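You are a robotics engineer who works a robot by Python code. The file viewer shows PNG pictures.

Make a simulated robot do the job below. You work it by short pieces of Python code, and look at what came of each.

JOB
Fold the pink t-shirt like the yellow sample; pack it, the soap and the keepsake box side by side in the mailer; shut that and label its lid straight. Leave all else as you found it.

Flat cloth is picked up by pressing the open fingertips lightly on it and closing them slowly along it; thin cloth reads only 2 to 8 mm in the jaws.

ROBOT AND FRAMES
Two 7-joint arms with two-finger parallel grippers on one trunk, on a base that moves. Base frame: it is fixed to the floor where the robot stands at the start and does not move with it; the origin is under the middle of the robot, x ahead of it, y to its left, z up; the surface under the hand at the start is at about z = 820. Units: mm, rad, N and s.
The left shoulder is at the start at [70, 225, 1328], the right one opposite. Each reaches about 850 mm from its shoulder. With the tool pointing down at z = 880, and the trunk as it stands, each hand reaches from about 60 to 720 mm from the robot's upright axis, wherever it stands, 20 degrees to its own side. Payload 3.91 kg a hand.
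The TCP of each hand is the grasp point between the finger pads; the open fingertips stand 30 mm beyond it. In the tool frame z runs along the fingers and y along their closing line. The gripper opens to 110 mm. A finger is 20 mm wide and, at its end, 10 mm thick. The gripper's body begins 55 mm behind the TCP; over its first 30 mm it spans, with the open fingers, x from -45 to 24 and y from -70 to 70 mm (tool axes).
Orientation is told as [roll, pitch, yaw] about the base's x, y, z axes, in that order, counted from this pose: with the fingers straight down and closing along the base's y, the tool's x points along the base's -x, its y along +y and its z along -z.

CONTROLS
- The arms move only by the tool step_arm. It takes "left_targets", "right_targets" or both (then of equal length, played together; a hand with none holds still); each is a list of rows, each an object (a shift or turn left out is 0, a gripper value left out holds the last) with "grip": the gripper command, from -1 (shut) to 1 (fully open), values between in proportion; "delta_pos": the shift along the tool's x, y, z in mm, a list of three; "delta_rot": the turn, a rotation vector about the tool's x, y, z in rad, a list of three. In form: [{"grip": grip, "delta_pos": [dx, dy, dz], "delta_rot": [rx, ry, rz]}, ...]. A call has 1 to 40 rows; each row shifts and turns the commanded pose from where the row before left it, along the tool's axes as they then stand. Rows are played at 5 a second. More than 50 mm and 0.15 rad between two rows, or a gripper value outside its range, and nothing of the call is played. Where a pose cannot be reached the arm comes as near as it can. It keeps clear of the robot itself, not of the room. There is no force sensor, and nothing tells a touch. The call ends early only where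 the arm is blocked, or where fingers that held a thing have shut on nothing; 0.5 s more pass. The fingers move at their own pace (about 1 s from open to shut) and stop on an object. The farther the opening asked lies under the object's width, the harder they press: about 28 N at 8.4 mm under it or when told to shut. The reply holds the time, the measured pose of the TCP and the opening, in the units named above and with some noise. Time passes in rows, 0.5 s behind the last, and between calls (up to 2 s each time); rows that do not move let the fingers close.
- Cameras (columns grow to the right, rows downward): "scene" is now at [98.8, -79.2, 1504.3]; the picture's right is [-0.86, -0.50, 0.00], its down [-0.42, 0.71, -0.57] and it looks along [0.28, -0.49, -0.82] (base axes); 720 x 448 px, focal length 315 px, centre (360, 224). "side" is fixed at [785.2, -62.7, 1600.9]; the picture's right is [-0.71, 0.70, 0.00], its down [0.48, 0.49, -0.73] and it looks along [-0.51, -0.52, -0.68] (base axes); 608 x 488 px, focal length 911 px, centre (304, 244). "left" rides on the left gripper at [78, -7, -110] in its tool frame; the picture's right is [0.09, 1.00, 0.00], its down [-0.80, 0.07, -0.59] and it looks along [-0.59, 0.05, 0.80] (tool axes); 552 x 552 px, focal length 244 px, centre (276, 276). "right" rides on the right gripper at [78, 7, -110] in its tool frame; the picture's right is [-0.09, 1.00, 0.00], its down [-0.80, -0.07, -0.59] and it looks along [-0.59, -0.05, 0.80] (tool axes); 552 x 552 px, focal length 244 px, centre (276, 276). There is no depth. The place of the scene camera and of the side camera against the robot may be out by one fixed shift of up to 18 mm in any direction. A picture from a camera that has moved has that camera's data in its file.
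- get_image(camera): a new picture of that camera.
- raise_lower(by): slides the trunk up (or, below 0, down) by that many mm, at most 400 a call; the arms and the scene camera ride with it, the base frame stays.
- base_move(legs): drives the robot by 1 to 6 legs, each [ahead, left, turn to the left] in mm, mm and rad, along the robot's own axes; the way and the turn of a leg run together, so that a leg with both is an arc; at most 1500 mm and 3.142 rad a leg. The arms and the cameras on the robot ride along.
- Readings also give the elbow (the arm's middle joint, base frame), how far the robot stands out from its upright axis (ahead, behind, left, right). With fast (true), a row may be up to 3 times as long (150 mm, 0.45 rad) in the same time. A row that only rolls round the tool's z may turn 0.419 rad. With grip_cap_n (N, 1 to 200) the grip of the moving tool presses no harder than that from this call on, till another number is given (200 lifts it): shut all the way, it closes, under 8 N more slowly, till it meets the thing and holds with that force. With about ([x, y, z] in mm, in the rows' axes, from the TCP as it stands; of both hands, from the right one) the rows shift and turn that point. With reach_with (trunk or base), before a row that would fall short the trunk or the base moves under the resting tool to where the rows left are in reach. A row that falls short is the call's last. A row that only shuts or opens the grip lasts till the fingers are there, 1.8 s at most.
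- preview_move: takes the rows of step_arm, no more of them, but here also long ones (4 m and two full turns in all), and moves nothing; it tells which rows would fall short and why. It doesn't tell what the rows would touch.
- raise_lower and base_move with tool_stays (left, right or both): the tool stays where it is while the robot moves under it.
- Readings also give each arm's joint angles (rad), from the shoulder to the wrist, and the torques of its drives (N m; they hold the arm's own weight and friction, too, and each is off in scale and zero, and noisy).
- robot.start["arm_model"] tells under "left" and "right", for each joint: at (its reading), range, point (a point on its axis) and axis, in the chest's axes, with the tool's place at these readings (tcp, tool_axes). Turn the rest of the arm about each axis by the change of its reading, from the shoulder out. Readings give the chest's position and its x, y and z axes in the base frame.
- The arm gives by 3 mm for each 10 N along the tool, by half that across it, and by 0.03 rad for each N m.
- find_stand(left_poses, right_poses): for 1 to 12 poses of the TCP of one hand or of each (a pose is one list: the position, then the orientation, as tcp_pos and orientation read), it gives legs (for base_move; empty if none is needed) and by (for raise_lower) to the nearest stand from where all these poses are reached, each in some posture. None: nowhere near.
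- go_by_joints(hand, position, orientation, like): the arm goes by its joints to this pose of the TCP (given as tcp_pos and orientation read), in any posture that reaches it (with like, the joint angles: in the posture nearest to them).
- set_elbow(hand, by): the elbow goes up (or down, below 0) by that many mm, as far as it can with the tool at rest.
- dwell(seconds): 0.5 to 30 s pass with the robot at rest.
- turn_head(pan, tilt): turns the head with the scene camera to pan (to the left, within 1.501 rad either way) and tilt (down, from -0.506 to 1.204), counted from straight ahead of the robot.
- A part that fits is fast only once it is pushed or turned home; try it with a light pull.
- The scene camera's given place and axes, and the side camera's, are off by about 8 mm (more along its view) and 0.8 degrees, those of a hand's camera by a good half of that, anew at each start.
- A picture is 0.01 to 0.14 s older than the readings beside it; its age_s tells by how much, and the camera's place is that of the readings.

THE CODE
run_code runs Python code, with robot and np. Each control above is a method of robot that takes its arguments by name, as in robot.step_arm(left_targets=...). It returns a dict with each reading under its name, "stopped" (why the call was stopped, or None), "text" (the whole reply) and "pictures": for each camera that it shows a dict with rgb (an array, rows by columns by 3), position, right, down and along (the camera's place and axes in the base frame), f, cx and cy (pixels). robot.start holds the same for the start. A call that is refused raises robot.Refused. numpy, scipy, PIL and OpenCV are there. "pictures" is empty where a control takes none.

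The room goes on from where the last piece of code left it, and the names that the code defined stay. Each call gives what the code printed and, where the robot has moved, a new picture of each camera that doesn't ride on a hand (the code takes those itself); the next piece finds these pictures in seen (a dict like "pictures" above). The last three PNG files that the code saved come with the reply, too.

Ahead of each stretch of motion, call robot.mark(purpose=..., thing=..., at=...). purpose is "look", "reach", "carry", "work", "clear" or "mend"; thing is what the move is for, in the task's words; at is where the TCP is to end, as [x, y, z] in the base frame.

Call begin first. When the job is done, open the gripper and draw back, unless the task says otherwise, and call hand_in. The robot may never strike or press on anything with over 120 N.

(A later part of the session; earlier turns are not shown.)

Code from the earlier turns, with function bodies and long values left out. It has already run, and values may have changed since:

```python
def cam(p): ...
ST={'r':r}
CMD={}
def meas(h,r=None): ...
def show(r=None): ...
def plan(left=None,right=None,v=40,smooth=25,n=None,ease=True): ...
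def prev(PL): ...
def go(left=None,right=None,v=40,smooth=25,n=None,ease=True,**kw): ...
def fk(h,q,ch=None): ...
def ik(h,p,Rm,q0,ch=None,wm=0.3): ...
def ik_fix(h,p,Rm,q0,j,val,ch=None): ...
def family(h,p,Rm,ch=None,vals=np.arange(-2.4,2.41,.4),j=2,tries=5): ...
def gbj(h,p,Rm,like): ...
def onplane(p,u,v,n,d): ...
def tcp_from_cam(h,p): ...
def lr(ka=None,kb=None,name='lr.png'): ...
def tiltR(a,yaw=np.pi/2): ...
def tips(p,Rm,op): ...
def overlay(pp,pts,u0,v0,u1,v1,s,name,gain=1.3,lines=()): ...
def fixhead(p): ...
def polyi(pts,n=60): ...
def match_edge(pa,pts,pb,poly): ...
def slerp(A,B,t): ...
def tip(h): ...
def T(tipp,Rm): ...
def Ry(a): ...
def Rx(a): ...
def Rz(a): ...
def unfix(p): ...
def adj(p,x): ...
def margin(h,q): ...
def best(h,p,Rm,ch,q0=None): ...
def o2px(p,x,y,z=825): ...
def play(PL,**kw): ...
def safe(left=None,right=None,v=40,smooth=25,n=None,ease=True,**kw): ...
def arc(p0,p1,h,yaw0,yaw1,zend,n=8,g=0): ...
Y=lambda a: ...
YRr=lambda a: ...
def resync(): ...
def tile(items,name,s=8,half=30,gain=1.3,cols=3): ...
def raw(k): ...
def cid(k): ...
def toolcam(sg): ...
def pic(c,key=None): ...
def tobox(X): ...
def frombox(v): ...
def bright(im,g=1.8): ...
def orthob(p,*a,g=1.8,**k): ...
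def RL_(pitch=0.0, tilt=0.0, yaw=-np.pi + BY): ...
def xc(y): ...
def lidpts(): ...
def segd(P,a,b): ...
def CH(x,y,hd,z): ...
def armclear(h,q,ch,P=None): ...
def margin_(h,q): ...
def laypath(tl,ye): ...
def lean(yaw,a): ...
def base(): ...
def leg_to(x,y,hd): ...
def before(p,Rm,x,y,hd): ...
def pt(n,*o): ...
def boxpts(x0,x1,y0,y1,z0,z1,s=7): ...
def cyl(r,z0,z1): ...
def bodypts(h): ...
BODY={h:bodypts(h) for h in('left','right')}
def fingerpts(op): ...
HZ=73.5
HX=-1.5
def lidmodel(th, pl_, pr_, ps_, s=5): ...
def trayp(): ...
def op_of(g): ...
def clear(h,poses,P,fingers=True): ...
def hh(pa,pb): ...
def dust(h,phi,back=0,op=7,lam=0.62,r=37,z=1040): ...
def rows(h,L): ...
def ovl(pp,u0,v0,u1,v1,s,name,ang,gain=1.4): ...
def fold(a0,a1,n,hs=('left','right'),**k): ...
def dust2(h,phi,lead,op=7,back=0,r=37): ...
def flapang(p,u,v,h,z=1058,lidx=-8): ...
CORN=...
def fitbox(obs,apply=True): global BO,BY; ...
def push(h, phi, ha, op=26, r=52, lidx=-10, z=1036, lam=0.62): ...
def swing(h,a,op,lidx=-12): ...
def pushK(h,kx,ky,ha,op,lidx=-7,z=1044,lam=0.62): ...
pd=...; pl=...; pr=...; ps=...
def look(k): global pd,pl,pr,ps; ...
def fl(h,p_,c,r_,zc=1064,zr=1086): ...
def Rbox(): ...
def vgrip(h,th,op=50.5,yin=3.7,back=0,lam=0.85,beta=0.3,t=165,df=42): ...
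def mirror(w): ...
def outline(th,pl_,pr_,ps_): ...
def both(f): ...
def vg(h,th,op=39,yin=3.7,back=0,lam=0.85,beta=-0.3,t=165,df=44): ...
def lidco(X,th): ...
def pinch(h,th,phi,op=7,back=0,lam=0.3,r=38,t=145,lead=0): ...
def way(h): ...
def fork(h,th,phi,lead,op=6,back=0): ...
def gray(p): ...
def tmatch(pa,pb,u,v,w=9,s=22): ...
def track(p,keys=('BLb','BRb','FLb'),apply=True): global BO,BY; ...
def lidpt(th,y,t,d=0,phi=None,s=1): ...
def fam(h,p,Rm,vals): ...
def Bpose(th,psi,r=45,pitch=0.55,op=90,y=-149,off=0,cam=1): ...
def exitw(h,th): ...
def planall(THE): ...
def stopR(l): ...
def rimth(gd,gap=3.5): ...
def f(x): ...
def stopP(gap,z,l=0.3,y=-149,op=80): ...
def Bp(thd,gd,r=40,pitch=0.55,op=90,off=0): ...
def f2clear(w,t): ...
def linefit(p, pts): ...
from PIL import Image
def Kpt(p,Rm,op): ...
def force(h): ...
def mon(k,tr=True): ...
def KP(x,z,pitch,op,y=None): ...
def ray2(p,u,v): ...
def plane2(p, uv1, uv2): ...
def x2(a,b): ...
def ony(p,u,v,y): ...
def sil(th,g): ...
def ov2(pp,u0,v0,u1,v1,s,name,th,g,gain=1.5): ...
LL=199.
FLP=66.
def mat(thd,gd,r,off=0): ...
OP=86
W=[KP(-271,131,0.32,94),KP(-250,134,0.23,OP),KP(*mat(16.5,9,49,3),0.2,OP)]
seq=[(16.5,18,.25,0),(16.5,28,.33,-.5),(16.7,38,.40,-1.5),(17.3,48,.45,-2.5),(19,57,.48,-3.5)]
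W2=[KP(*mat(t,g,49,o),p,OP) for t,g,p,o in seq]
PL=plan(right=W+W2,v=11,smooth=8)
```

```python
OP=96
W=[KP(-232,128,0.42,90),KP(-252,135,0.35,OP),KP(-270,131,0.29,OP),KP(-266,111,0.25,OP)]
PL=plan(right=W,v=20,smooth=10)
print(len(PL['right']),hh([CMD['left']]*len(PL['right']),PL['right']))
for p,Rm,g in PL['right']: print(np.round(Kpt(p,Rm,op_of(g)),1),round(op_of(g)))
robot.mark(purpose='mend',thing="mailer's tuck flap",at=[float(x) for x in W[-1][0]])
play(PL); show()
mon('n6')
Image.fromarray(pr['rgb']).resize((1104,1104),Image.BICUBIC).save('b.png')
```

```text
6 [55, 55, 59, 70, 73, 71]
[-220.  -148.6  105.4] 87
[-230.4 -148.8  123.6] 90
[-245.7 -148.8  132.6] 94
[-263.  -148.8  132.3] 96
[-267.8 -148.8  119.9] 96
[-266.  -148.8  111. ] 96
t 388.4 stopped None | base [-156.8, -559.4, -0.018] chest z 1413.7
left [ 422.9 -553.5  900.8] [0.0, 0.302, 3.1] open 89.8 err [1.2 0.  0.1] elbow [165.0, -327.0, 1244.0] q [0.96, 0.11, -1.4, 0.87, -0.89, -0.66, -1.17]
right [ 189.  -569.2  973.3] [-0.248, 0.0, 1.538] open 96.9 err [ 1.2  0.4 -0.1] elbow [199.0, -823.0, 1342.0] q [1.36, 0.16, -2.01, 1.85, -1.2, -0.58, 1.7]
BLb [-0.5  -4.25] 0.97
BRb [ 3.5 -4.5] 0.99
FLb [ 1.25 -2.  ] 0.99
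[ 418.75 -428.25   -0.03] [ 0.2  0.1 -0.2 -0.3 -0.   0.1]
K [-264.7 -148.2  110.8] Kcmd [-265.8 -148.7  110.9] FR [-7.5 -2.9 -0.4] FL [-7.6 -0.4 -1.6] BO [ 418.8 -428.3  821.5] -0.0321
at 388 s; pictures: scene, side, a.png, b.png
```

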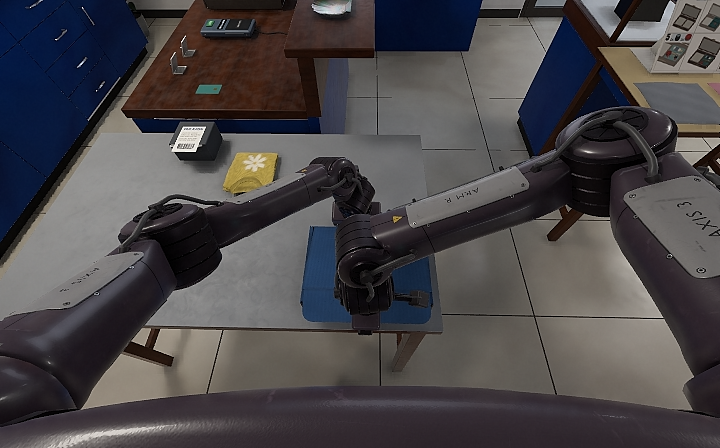

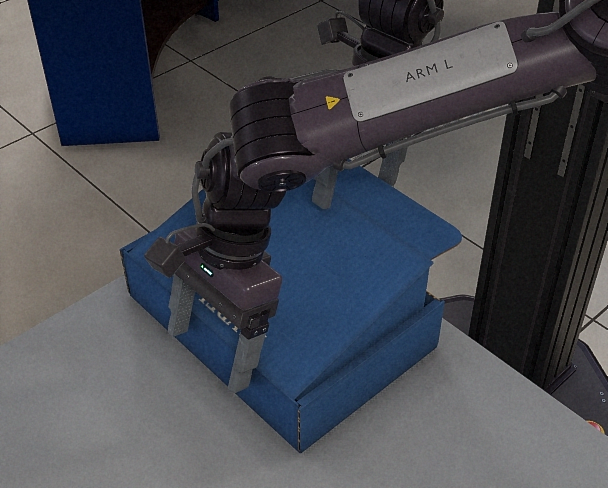

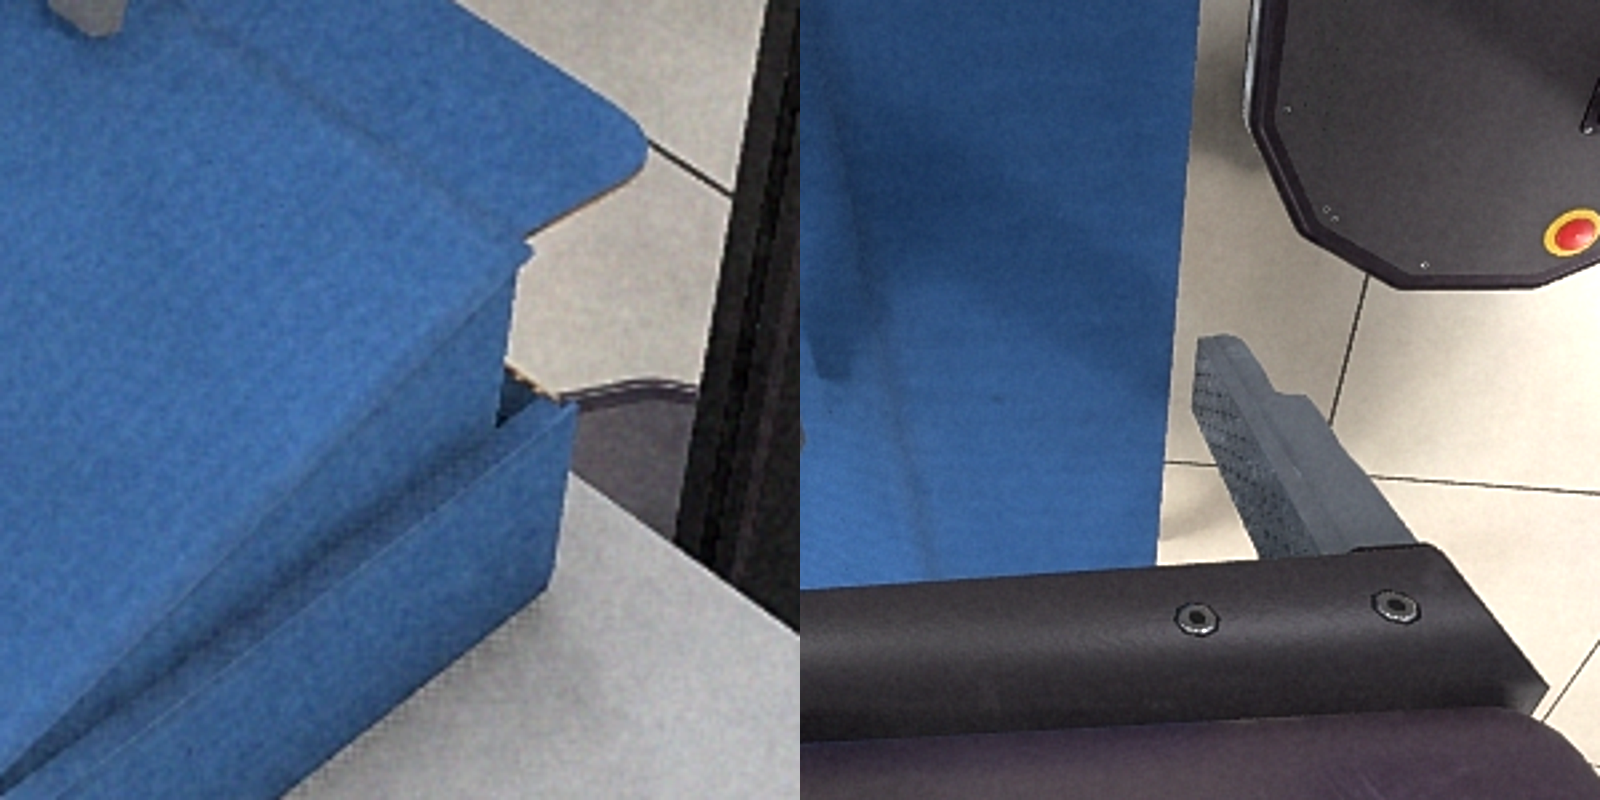

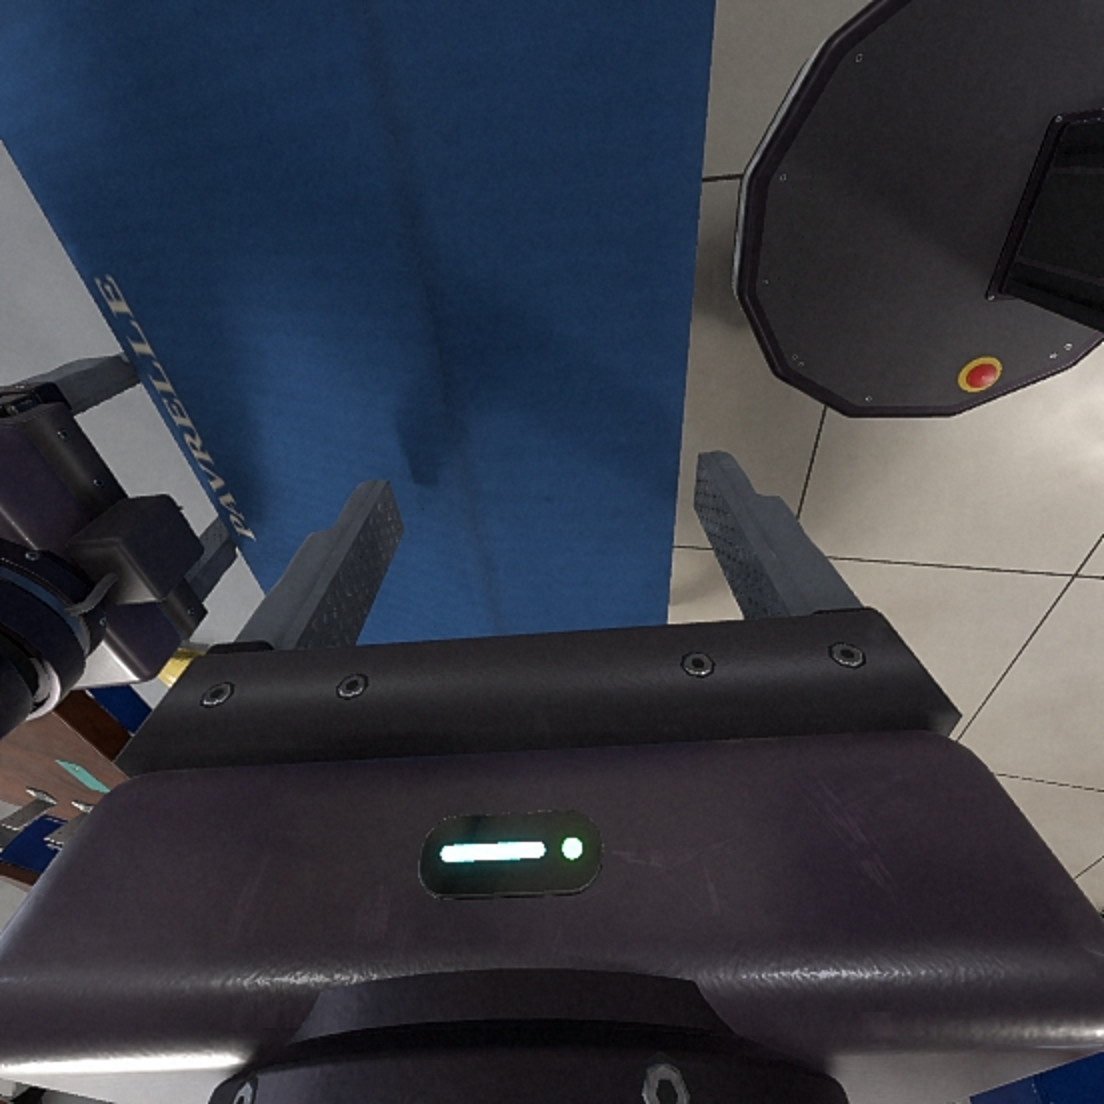

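```python
tipR=plane2(pr,(714/2,20/2),(669/2,600/2))
tipS=plane2(pd,(300+453/4,200+0/4),(300+610/4,200+103/4))
tp=x2(tipR,tipS); print('tip',tp,'lid corner',ony(pd,300+532/4-0.375,200+249/4-0.375,-12.7))
def two(tipxz,r=FLP):
    d=np.array([HX-tipxz[0],tipxz[1]-HZ]); D=np.linalg.norm(d)
    psi=np.arccos(np.clip((D*D-LL*LL-r*r)/(2*LL*r),-1,1)); th=np.arctan2(d[1],d[0])+np.arctan2(r*np.sin(psi),LL+r*np.cos(psi))
    return np.degrees(th),np.degrees(psi-th)
print(two(tp))
def pushpose(th,g,c=10,gap=5,op=96,over=0,pmin=0.25):
    t=mat(th,g,FLP)
    for p in np.arange(pmin,0.8,0.005):
        K=t+c*np.array([np.sin(p),-np.cos(p)])+[over,0]; rear=K+op*np.array([np.cos(p),np.sin(p)])
        if rear[1]-(HZ+1.4+(HX+over-rear[0])*np.tan(np.radians(th)))>=gap: break
    return K,p,t
for th,g,o in [(16,9,0),(17.5,18,1),(19,28,2),(20.5,38,2.5),(22,48,3),(23.5,58,3),(24.8,68,3.5),(25.5,76,3.5),(25.8,83,3.5)]:
    K,p,t=pushpose(th,g,over=o); w=KP(*K,p,96)
    print(th,g,np.round(t,1),np.round(K,1),round(p,2),'fric',round(np.degrees(p)+np.degrees(np.arctan2(t[1]-HZ,HX-t[0])),1),hh([CMD['left']],[w]),hh([CMD['left']],[KP(*K,p,96,y=-170)]))
```

```text
tip [-259.25  118.61] lid corner [-193.61  -12.7   128.22]
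(np.float64(15.127391648569557), np.float64(5.9350627372975895))
16 9 [-258.2  119.3] [-255.7  109.6] 0.25 fric 24.4 [62] [64]
17.5 18 [-254.5  114.2] [-250.8  104.5] 0.26 fric 24.3 [61] [63]
19 28 [-248.5  108.5] [-243.    99.1] 0.36 fric 28.7 [65] [67]
20.5 38 [-240.7  103.6] [-233.9   94.5] 0.44 fric 32.4 [66] [67]
22 48 [-231.1   99.9] [-223.4   91.1] 0.5 fric 34.9 [62] [64]
23.5 58 [-220.1   97.6] [-212.1   88.9] 0.52 fric 36.1 [55] [57]
24.8 68 [-208.1   96.3] [-199.7   87.5] 0.51 fric 35.5 [42] [45]
25.5 76 [-198.3   95.4] [-190.2   86.6] 0.49 fric 34.2 [31] [34]
25.8 83 [-190.    94.8] [-182.2   85.7] 0.45 fric 31.9 [19] [22]
at 388 s; pictures: none, as the robot has not moved
```

```python
SEQ=[(15.8,9,0),(17,18,1),(18,28,2),(19,38,2.5),(20.3,48,3),(21.8,58,3),(23.3,68,3.5),(24.3,76,3.5),(24.7,81,3.5)]
PW=[]
for th,g,o in SEQ:
    K,p,t=pushpose(th,g,over=o,gap=4,pmin=0.25 if g<55 else 0.5 if g<70 else 0.53); PW.append(KP(*K,p,96)); print(th,g,np.round(t,1),np.round(K,1),round(p,2),hh([CMD['left']],[PW[-1]]))
robot.mark(purpose='work',thing="mailer's tuck flap",at=[float(x) for x in PW[-1][0]])
go(right=PW[:5],v=11,smooth=6)
mon('n7')
ov2(pd,260,150,500,470,4,'b.png',20.3,48)
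ov2(pr,100,0,450,330,3,'c.png',20.3,48)
```

```text
15.8 9 [-258.4  118.6] [-255.9  109. ] 0.25 [63]
17 18 [-255.   112.5] [-251.4  102.9] 0.26 [62]
18 28 [-249.6  105.2] [-244.1   95.8] 0.36 [67]
19 38 [-242.5   98.7] [-235.7   89.6] 0.44 [69]
20.3 48 [-233.3   94.4] [-225.4   85.6] 0.51 [67]
21.8 58 [-222.3   92.1] [-214.2   83.5] 0.54 [60]
23.3 68 [-210.2   91.5] [-201.7   82.9] 0.52 [47]
24.3 76 [-200.1   91.7] [-191.5   83. ] 0.53 [38]
24.7 81 [-193.9   91.7] [-185.3   83. ] 0.53 [32]
t 390.9 stopped None | base [-156.7, -559.4, -0.018] chest z 1413.9
left [ 425.3 -552.8  901.7] [0.0, 0.305, 3.103] open 89.4 err [3.6 0.7 1. ] elbow [165.0, -328.0, 1245.0] q [0.96, 0.11, -1.4, 0.86, -0.88, -0.66, -1.17]
right [ 214.  -569.9  956.1] [-0.487, 0.0, 1.541] open 95.9 err [-2.1  0.7 -0.5] elbow [198.0, -804.0, 1332.0] q [1.33, 0.09, -2.12, 1.8, -1.15, -0.84, 1.74]
BLb [-1.75 -2.5 ] 0.97
BRb [ 0.75 -3.5 ] 0.99
FLb [-0.25 -1.25] 0.99
[ 420.95 -428.08   -0.03] [-0.  -0.2  0.3  0.3 -0.2  0.1]
K [-231.2 -147.5   85.6] Kcmd [-228.2 -148.1   85.6] FR [13.5 -4.4  5. ] FL [-23.6  -5.4  -7.2] BO [ 421.  -428.1  821.5] -0.0281
at 391 s; pictures: scene, side, a.png, b.png, c.png
```

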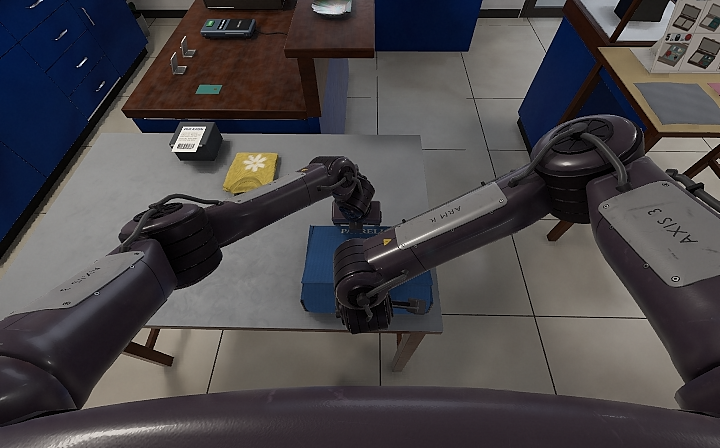

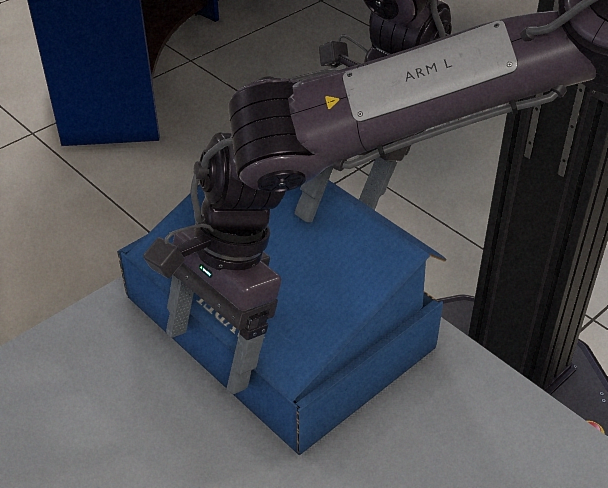

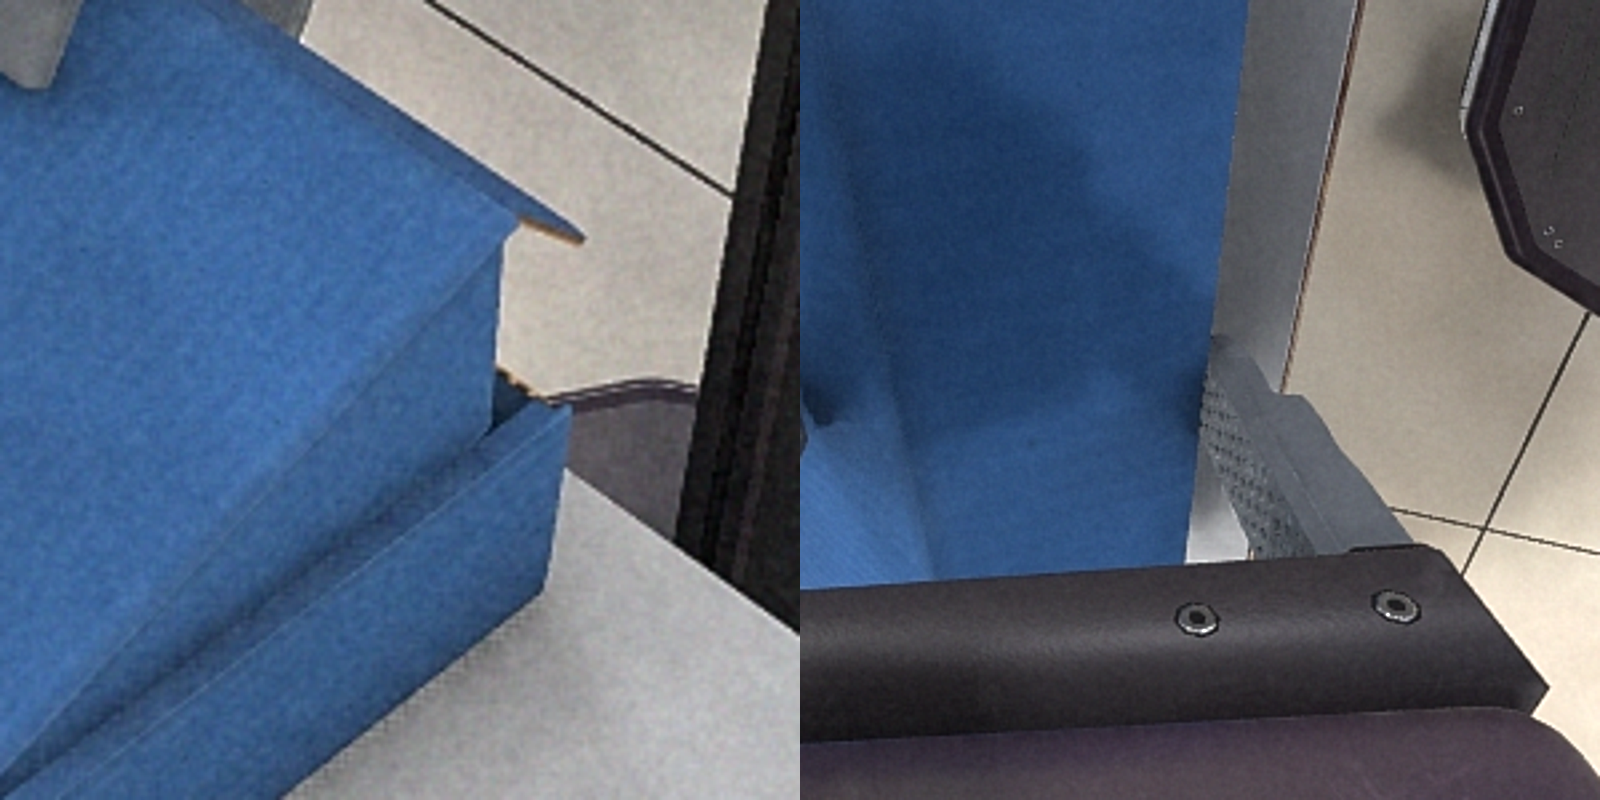

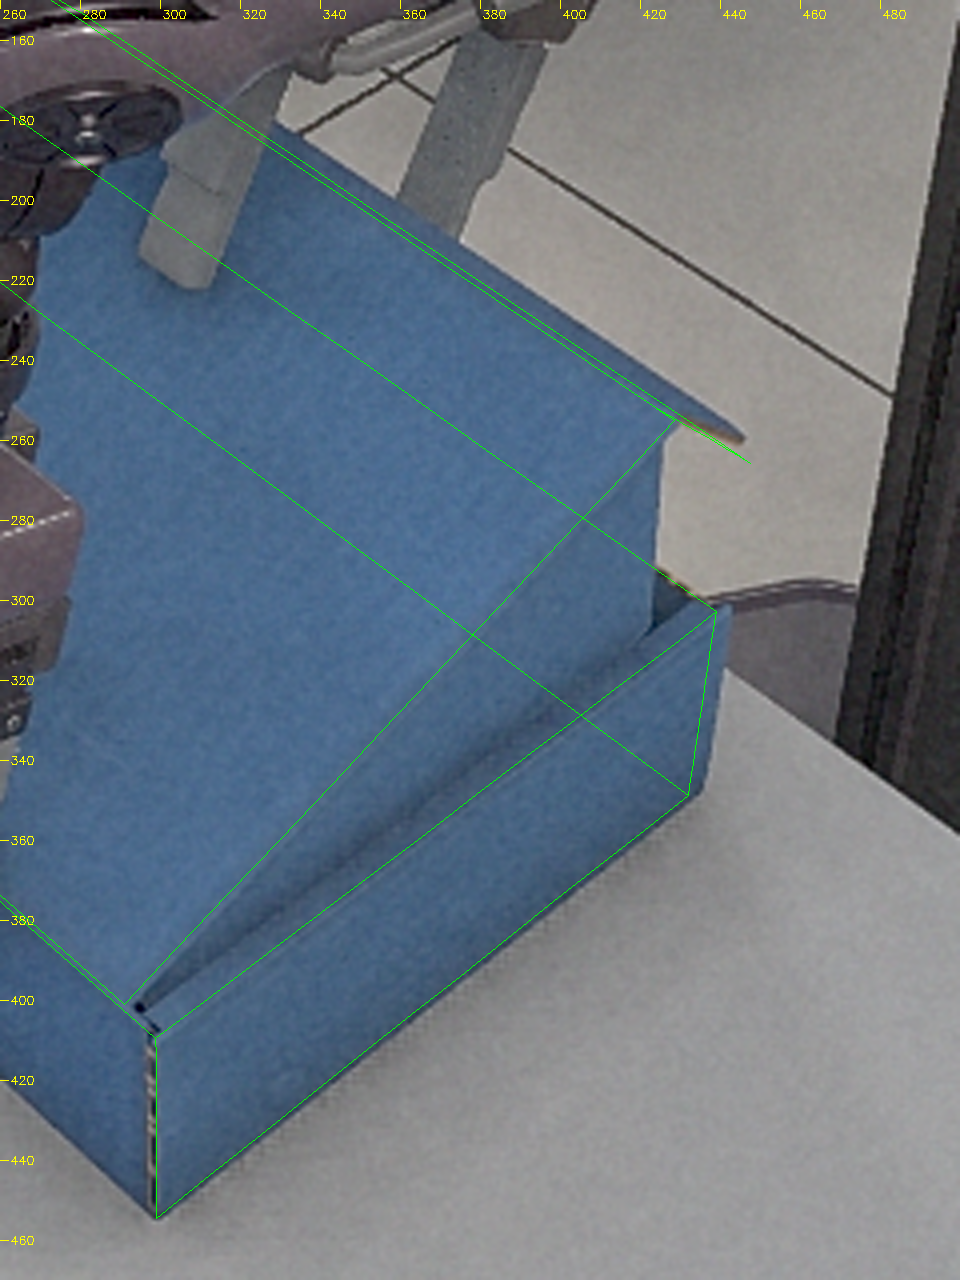

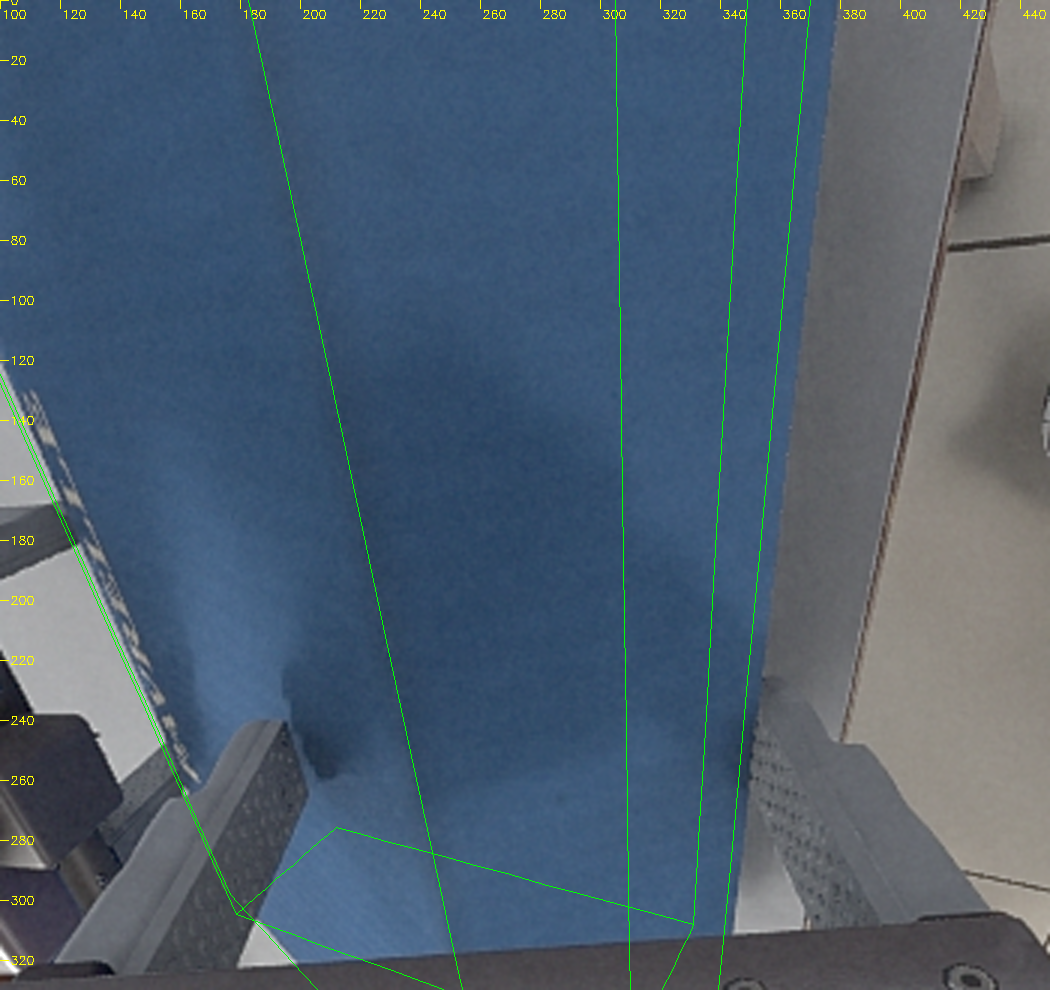

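```python
SEQ=[(21.8,58,3),(23.3,68,3),(24.3,76,3),(24.9,83,3)]
PW=[]
for th,g,o in SEQ:
    K,p,t=pushpose(th,g,over=o,gap=4,pmin=0.53 if g<70 else 0.56); PW.append(KP(*K,p,96)); print(th,g,np.round(t,1),np.round(K,1),round(p,2),hh([meas('left')],[PW[-1]]))
robot.mark(purpose='work',thing="mailer's tuck flap",at=[float(x) for x in PW[-1][0]])
go(right=PW,v=11,smooth=6)
mon('n8')
ov2(pd,260,150,500,470,4,'b.png',24.9,83)
ov2(pr,100,0,450,330,3,'c.png',24.9,83)
```

```text
21.8 58 [-222.3   92.1] [-214.2   83.5] 0.54 [60]
23.3 68 [-210.2   91.5] [-202.1   82.9] 0.53 [48]
24.3 76 [-200.1   91.7] [-191.8   83.2] 0.56 [42]
24.9 83 [-191.3   91.9] [-183.    83.5] 0.56 [33]
t 392.6 stopped None | base [-156.7, -559.4, -0.018] chest z 1413.7
left [ 425.7 -552.6  902.3] [0.0, 0.307, 3.107] open 89.4 err [4.  0.9 1.6] elbow [166.0, -328.0, 1245.0] q [0.96, 0.11, -1.39, 0.87, -0.88, -0.66, -1.17]
right [ 257.3 -571.5  956.3] [-0.562, -0.003, 1.545] open 93.8 err [-1.2  0.9  0.4] elbow [201.0, -806.0, 1345.0] q [1.38, 0.1, -2.16, 1.73, -1.03, -0.85, 1.63]
BLb [-1.5 -2.5] 0.97
BRb [ 0.75 -2.75] 0.99
FLb [-0.5 -1. ] 0.99
[ 421.04 -427.66   -0.03] [-0.   0.1  0.  -0.   0.  -0.1]
K [-183.6 -147.9   84.4] Kcmd [-182.4 -148.9   84. ] FR [ 6.6 -5.6  0.1] FL [-26.7  -6.8  -9.7] BO [ 421.  -427.7  821.5] -0.0262
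at 393 s; pictures: scene, side, a.png, b.png, c.png
```

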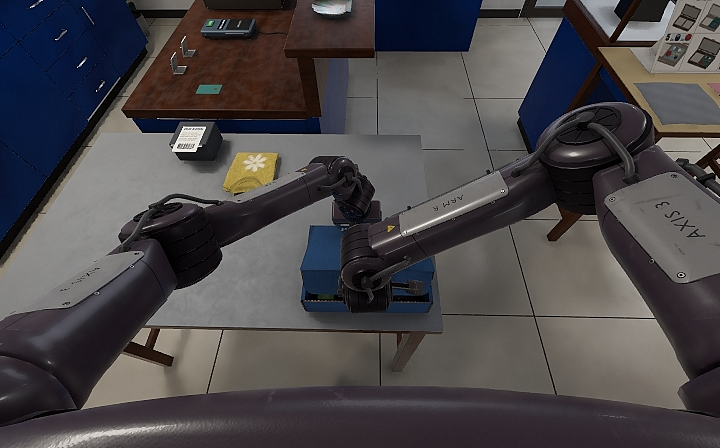

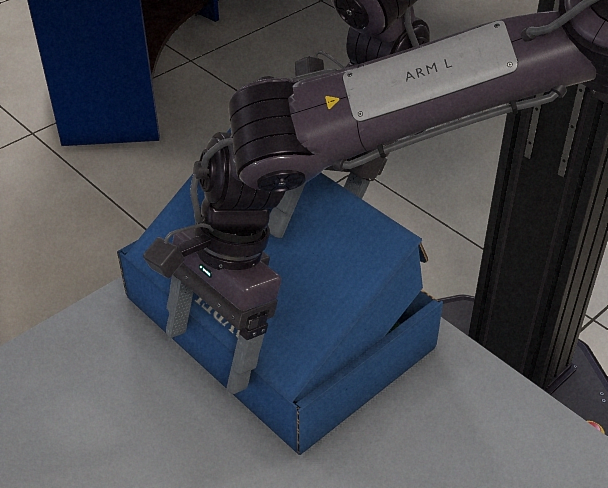

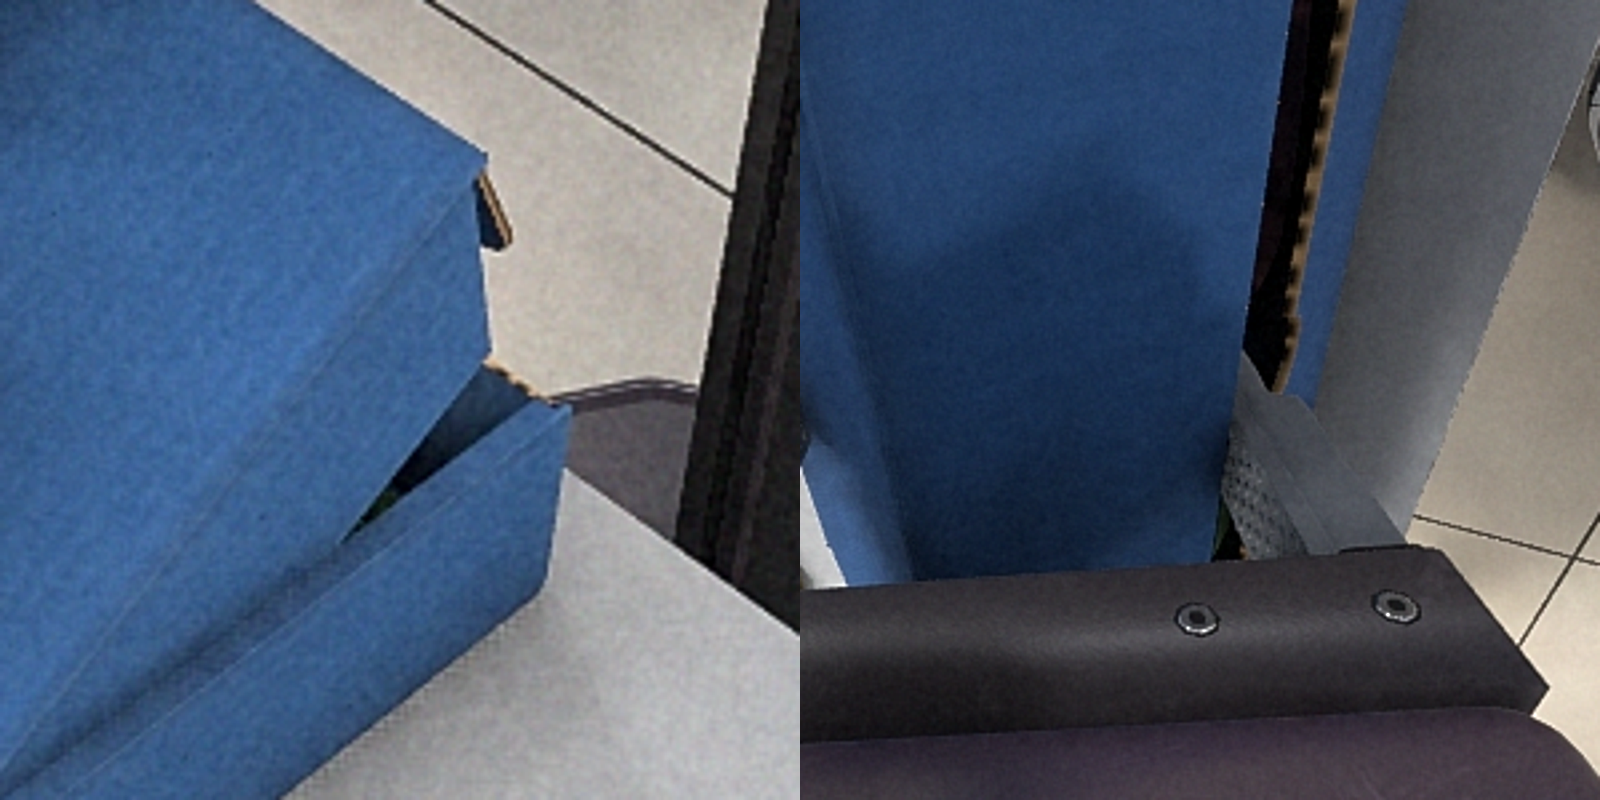

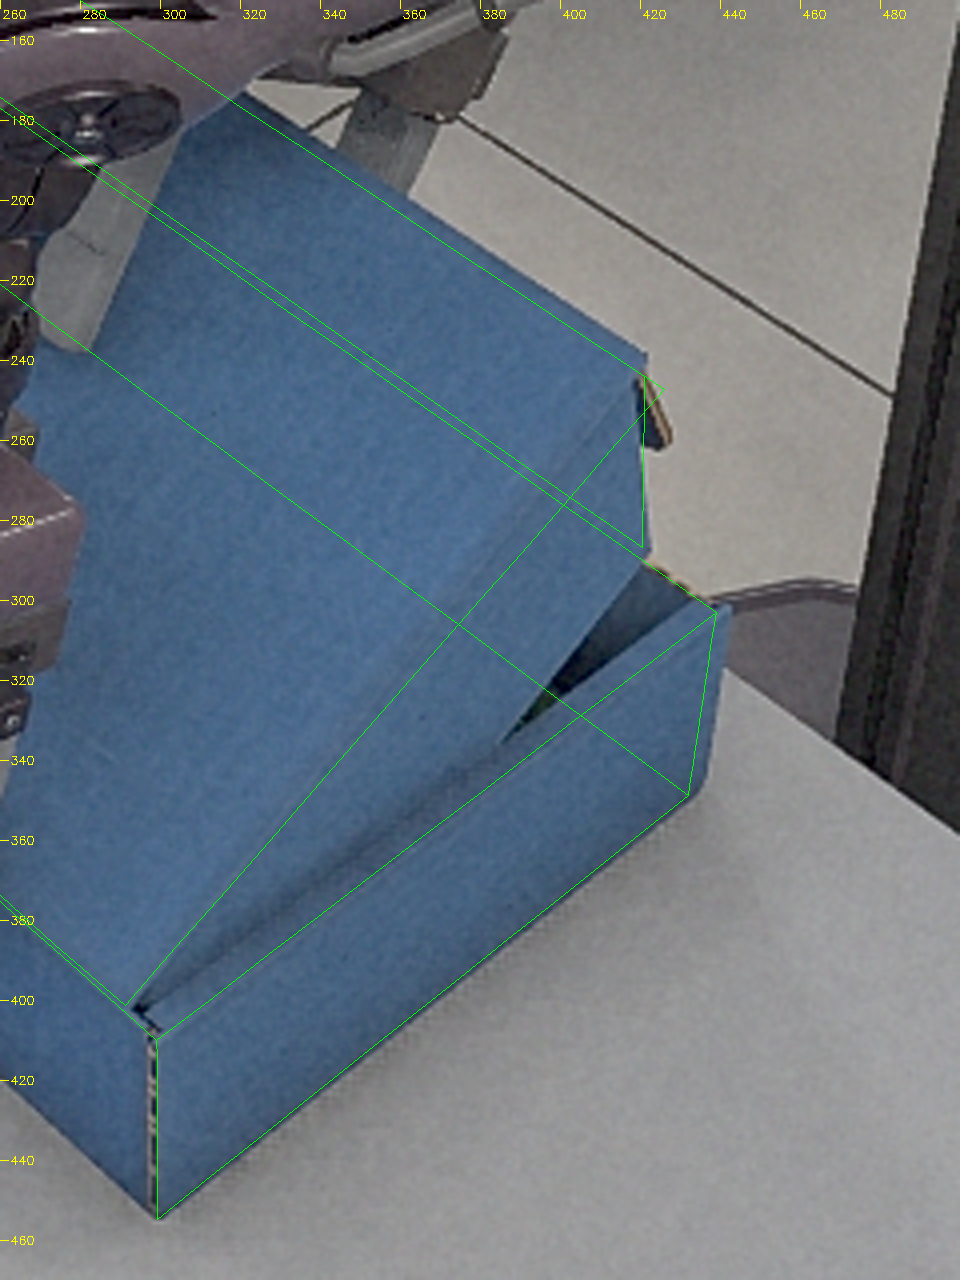

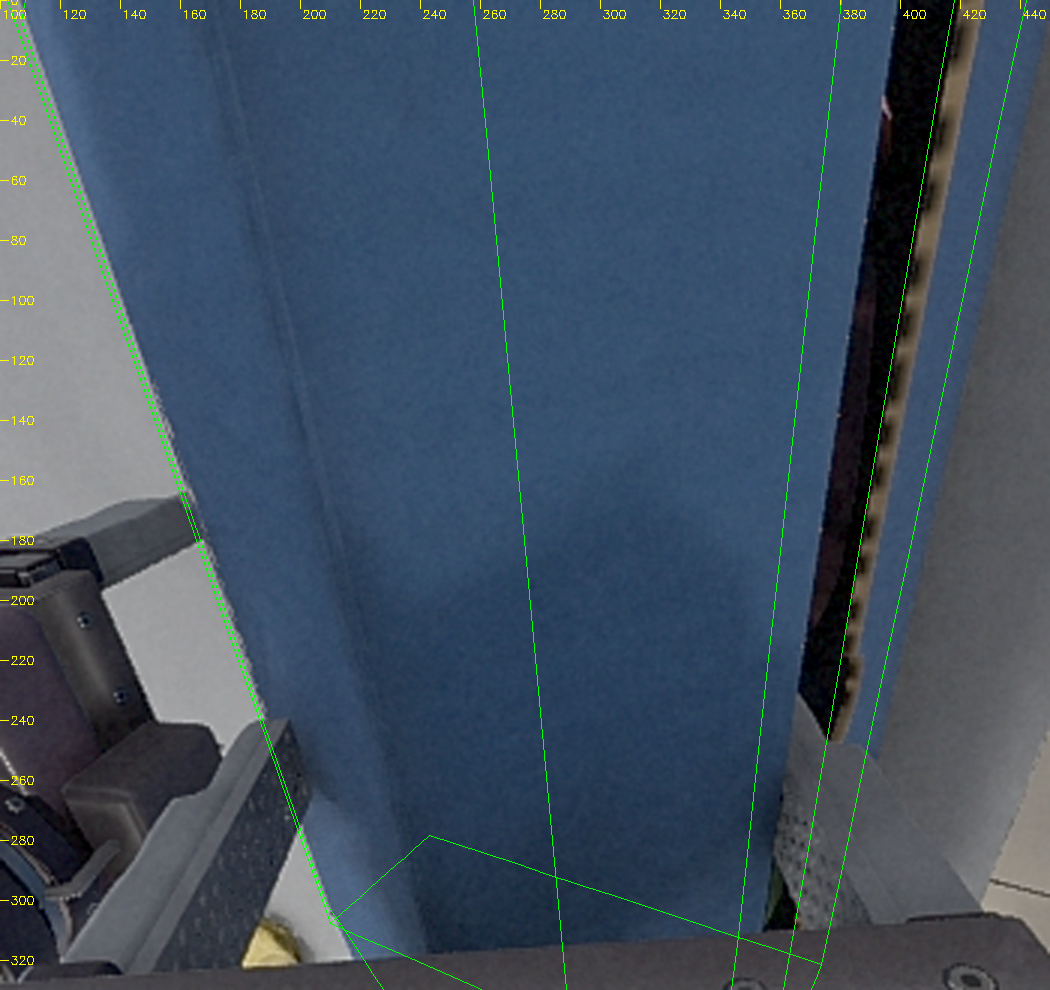

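```python
lc=ony(pd,300+487/4-0.375,200+154/4-0.375,-12.7); print('lid corner',lc,np.degrees(np.arctan2(lc[2]-HZ,HX-lc[0])),np.hypot(lc[2]-HZ,HX-lc[0]))
tipR=plane2(pr,(397.5,3),(355,308)); print(tipR)
p,Rm=meas('right'); op=ST['r']['right_opening']; K=Kpt(p,Rm,op)[[0,2]]; pit=0.562
tp=x2(tipR,(K,np.array([-np.sin(pit),np.cos(pit)]))); print('tip on pad',tp,'c',np.linalg.norm(tp-K),two(tp))
rear=K+op*np.array([np.cos(pit),np.sin(pit)]); print('rear',rear,np.degrees(np.arctan2(rear[1]-1.5-HZ,HX-rear[0])))
for uv in [((420.5,3),(377.5,245)),((427.5,3),(382,245))]:
    o,d,_=plane2(pr,*uv); print('rim x at z=74,72:',[round(float(o[0]+d[0]*(z-o[1])/d[1]),1) for z in (74,72)])
rimS=plane2(pd,(300+492/4,200+362/4),(300+553/4,200+402/4)); print('rim',x2(plane2(pr,(424,3),(380,245)),rimS))
```

```text
lid corner [-172.91  -12.7   175.38] 30.726214125263667 199.40729179718934
(array([-225.17,  222.  ]), array([ 0.21, -0.98]), np.float64(0.0382974199257031))
tip on pad [-201.    112.05] c 32.6467591581844 (np.float64(29.788130338295126), np.float64(66.04316393121364))
rear [-104.24  134.41] 30.038546387735927
rim x at z=74,72: [-201.2, -200.8]
rim x at z=74,72: [-203.7, -203.5]
rim [-202.42   73.22]
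at 393 s; pictures: none, as the robot has not moved
```

```python
W=[]
for th,g,o in [(28.5,55,1),(26.5,43,0),(24,32,-1.5),(22,24,-3)]:
    K,p,t=pushpose(th,g,c=32,over=o,gap=0.5,op=94,pmin=0.3); W.append(KP(*K,p,94)); print(th,g,np.round(t,1),np.round(K,1),round(p,2))
t=mat(22,24,FLP)
W+=[KP(t[0]-9,t[1]-8,0.42,94),KP(t[0]-8,t[1]+9,0.34,94)]
PL=plan(right=W,v=16,smooth=8)
print(len(PL['right']),hh([CMD['left']]*len(PL['right']),PL['right']))
for p,Rm,g in PL['right']: print(np.round(Kpt(p,Rm,op_of(g)),1),round(op_of(g)))
robot.mark(purpose='work',thing="mailer's tuck flap",at=[float(x) for x in W[-1][0]])
play(PL); show()
mon('n9')
Image.fromarray(pr['rgb']).resize((1104,1104),Image.BICUBIC).save('b.png')
```

```text
28.5 55 [-215.3  115.1] [-196.9   88.3] 0.58
26.5 43 [-228.7  118.2] [-211.9   91. ] 0.56
24 32 [-240.   120.6] [-225.8   92.6] 0.51
22 24 [-246.8  122.4] [-235.8   93.6] 0.46
10 [35, 44, 55, 63, 66, 70, 75, 71, 66, 63]
[-187.6 -148.9   85. ] 95
[-197.1 -148.8   88.1] 94
[-211.6 -148.8   90.8] 94
[-224.4 -148.8   92.4] 94
[-233.2 -148.8   93.7] 94
[-242.8 -148.8  100.9] 94
[-252.7 -148.8  111.7] 94
[-255.4 -148.8  121.4] 94
[-255.  -148.8  128.2] 94
[-254.8 -148.8  131.4] 94
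NOTE ['stopped in row 9 (right hand): the held thing left the tool; the commanded pose is now the measured one']
STOPPED/SHORT stopped in row 9 (right hand): the held thing left the tool; the commanded pose is now the measured one
t 394.6 stopped stopped in row 9 (right hand): the held thing left the tool; the commanded pose is now the measured one | base [-156.8, -559.4, -0.018] chest z 1414.0
left [ 422.8 -553.7  901. ] [0.0, 0.302, 3.1] open 89.4 err [ 1.1 -0.2  0.3] elbow [165.0, -327.0, 1244.0] q [0.96, 0.11, -1.4, 0.87, -0.89, -0.65, -1.17]
right [ 194.1 -570.1  988.5] [-0.391, -0.003, 1.548] open 93.8 err [-2.6  0.5 -8.3] elbow [201.0, -815.0, 1346.0] q [1.37, 0.13, -2.02, 1.91, -1.27, -0.73, 1.8]
Traceback (most recent call last):
  File "code196", line 10, in <module>
    play(PL); show()
    ~~~~^^^^
  File "code51", line 12, in play
    print('STOPPED/SHORT',r['stopped']); show(); sync(*PL.keys()); raise RuntimeError('short')
                                                                   ^^^^^^^^^^^^^^^^^^^^^^^^^^^
RuntimeError: short
at 395 s; pictures: scene, side
```

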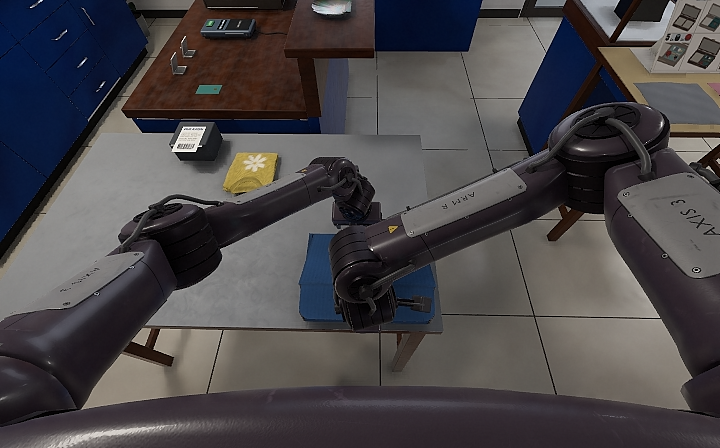

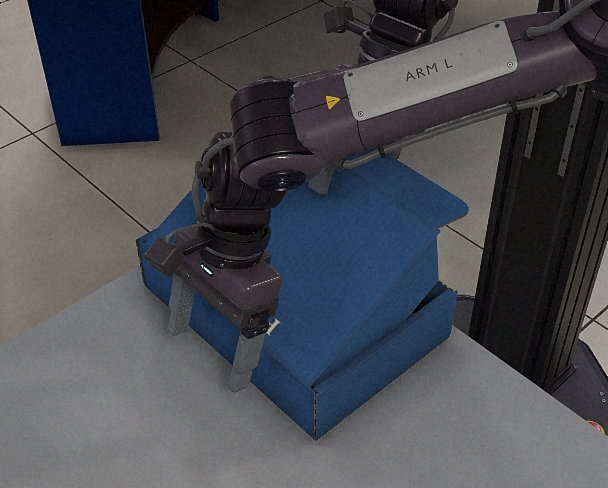

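```python
look('n9')
print(CORN)
ov2(pd,100,130,500,470,3,'a.png',22,24)
Image.fromarray(pr['rgb']).resize((1104,1104),Image.BICUBIC).save('b.png')
Image.fromarray(pl['rgb']).resize((1104,1104),Image.BICUBIC).save('c.png')
```

```text
{'BLb': (0, 0, 0), 'BLr': (0, 0, 74), 'FLb': (-200, 0, 0), 'FLr': (-200, 0, 74), 'BRb': (0, -298.5, 0), 'BRr': (0, -298.5, 73), 'FRr': (-200, -298.5, 74), 'FRb': (-200, -298.5, 0)}
at 395 s; pictures: a.png, b.png, c.png
```

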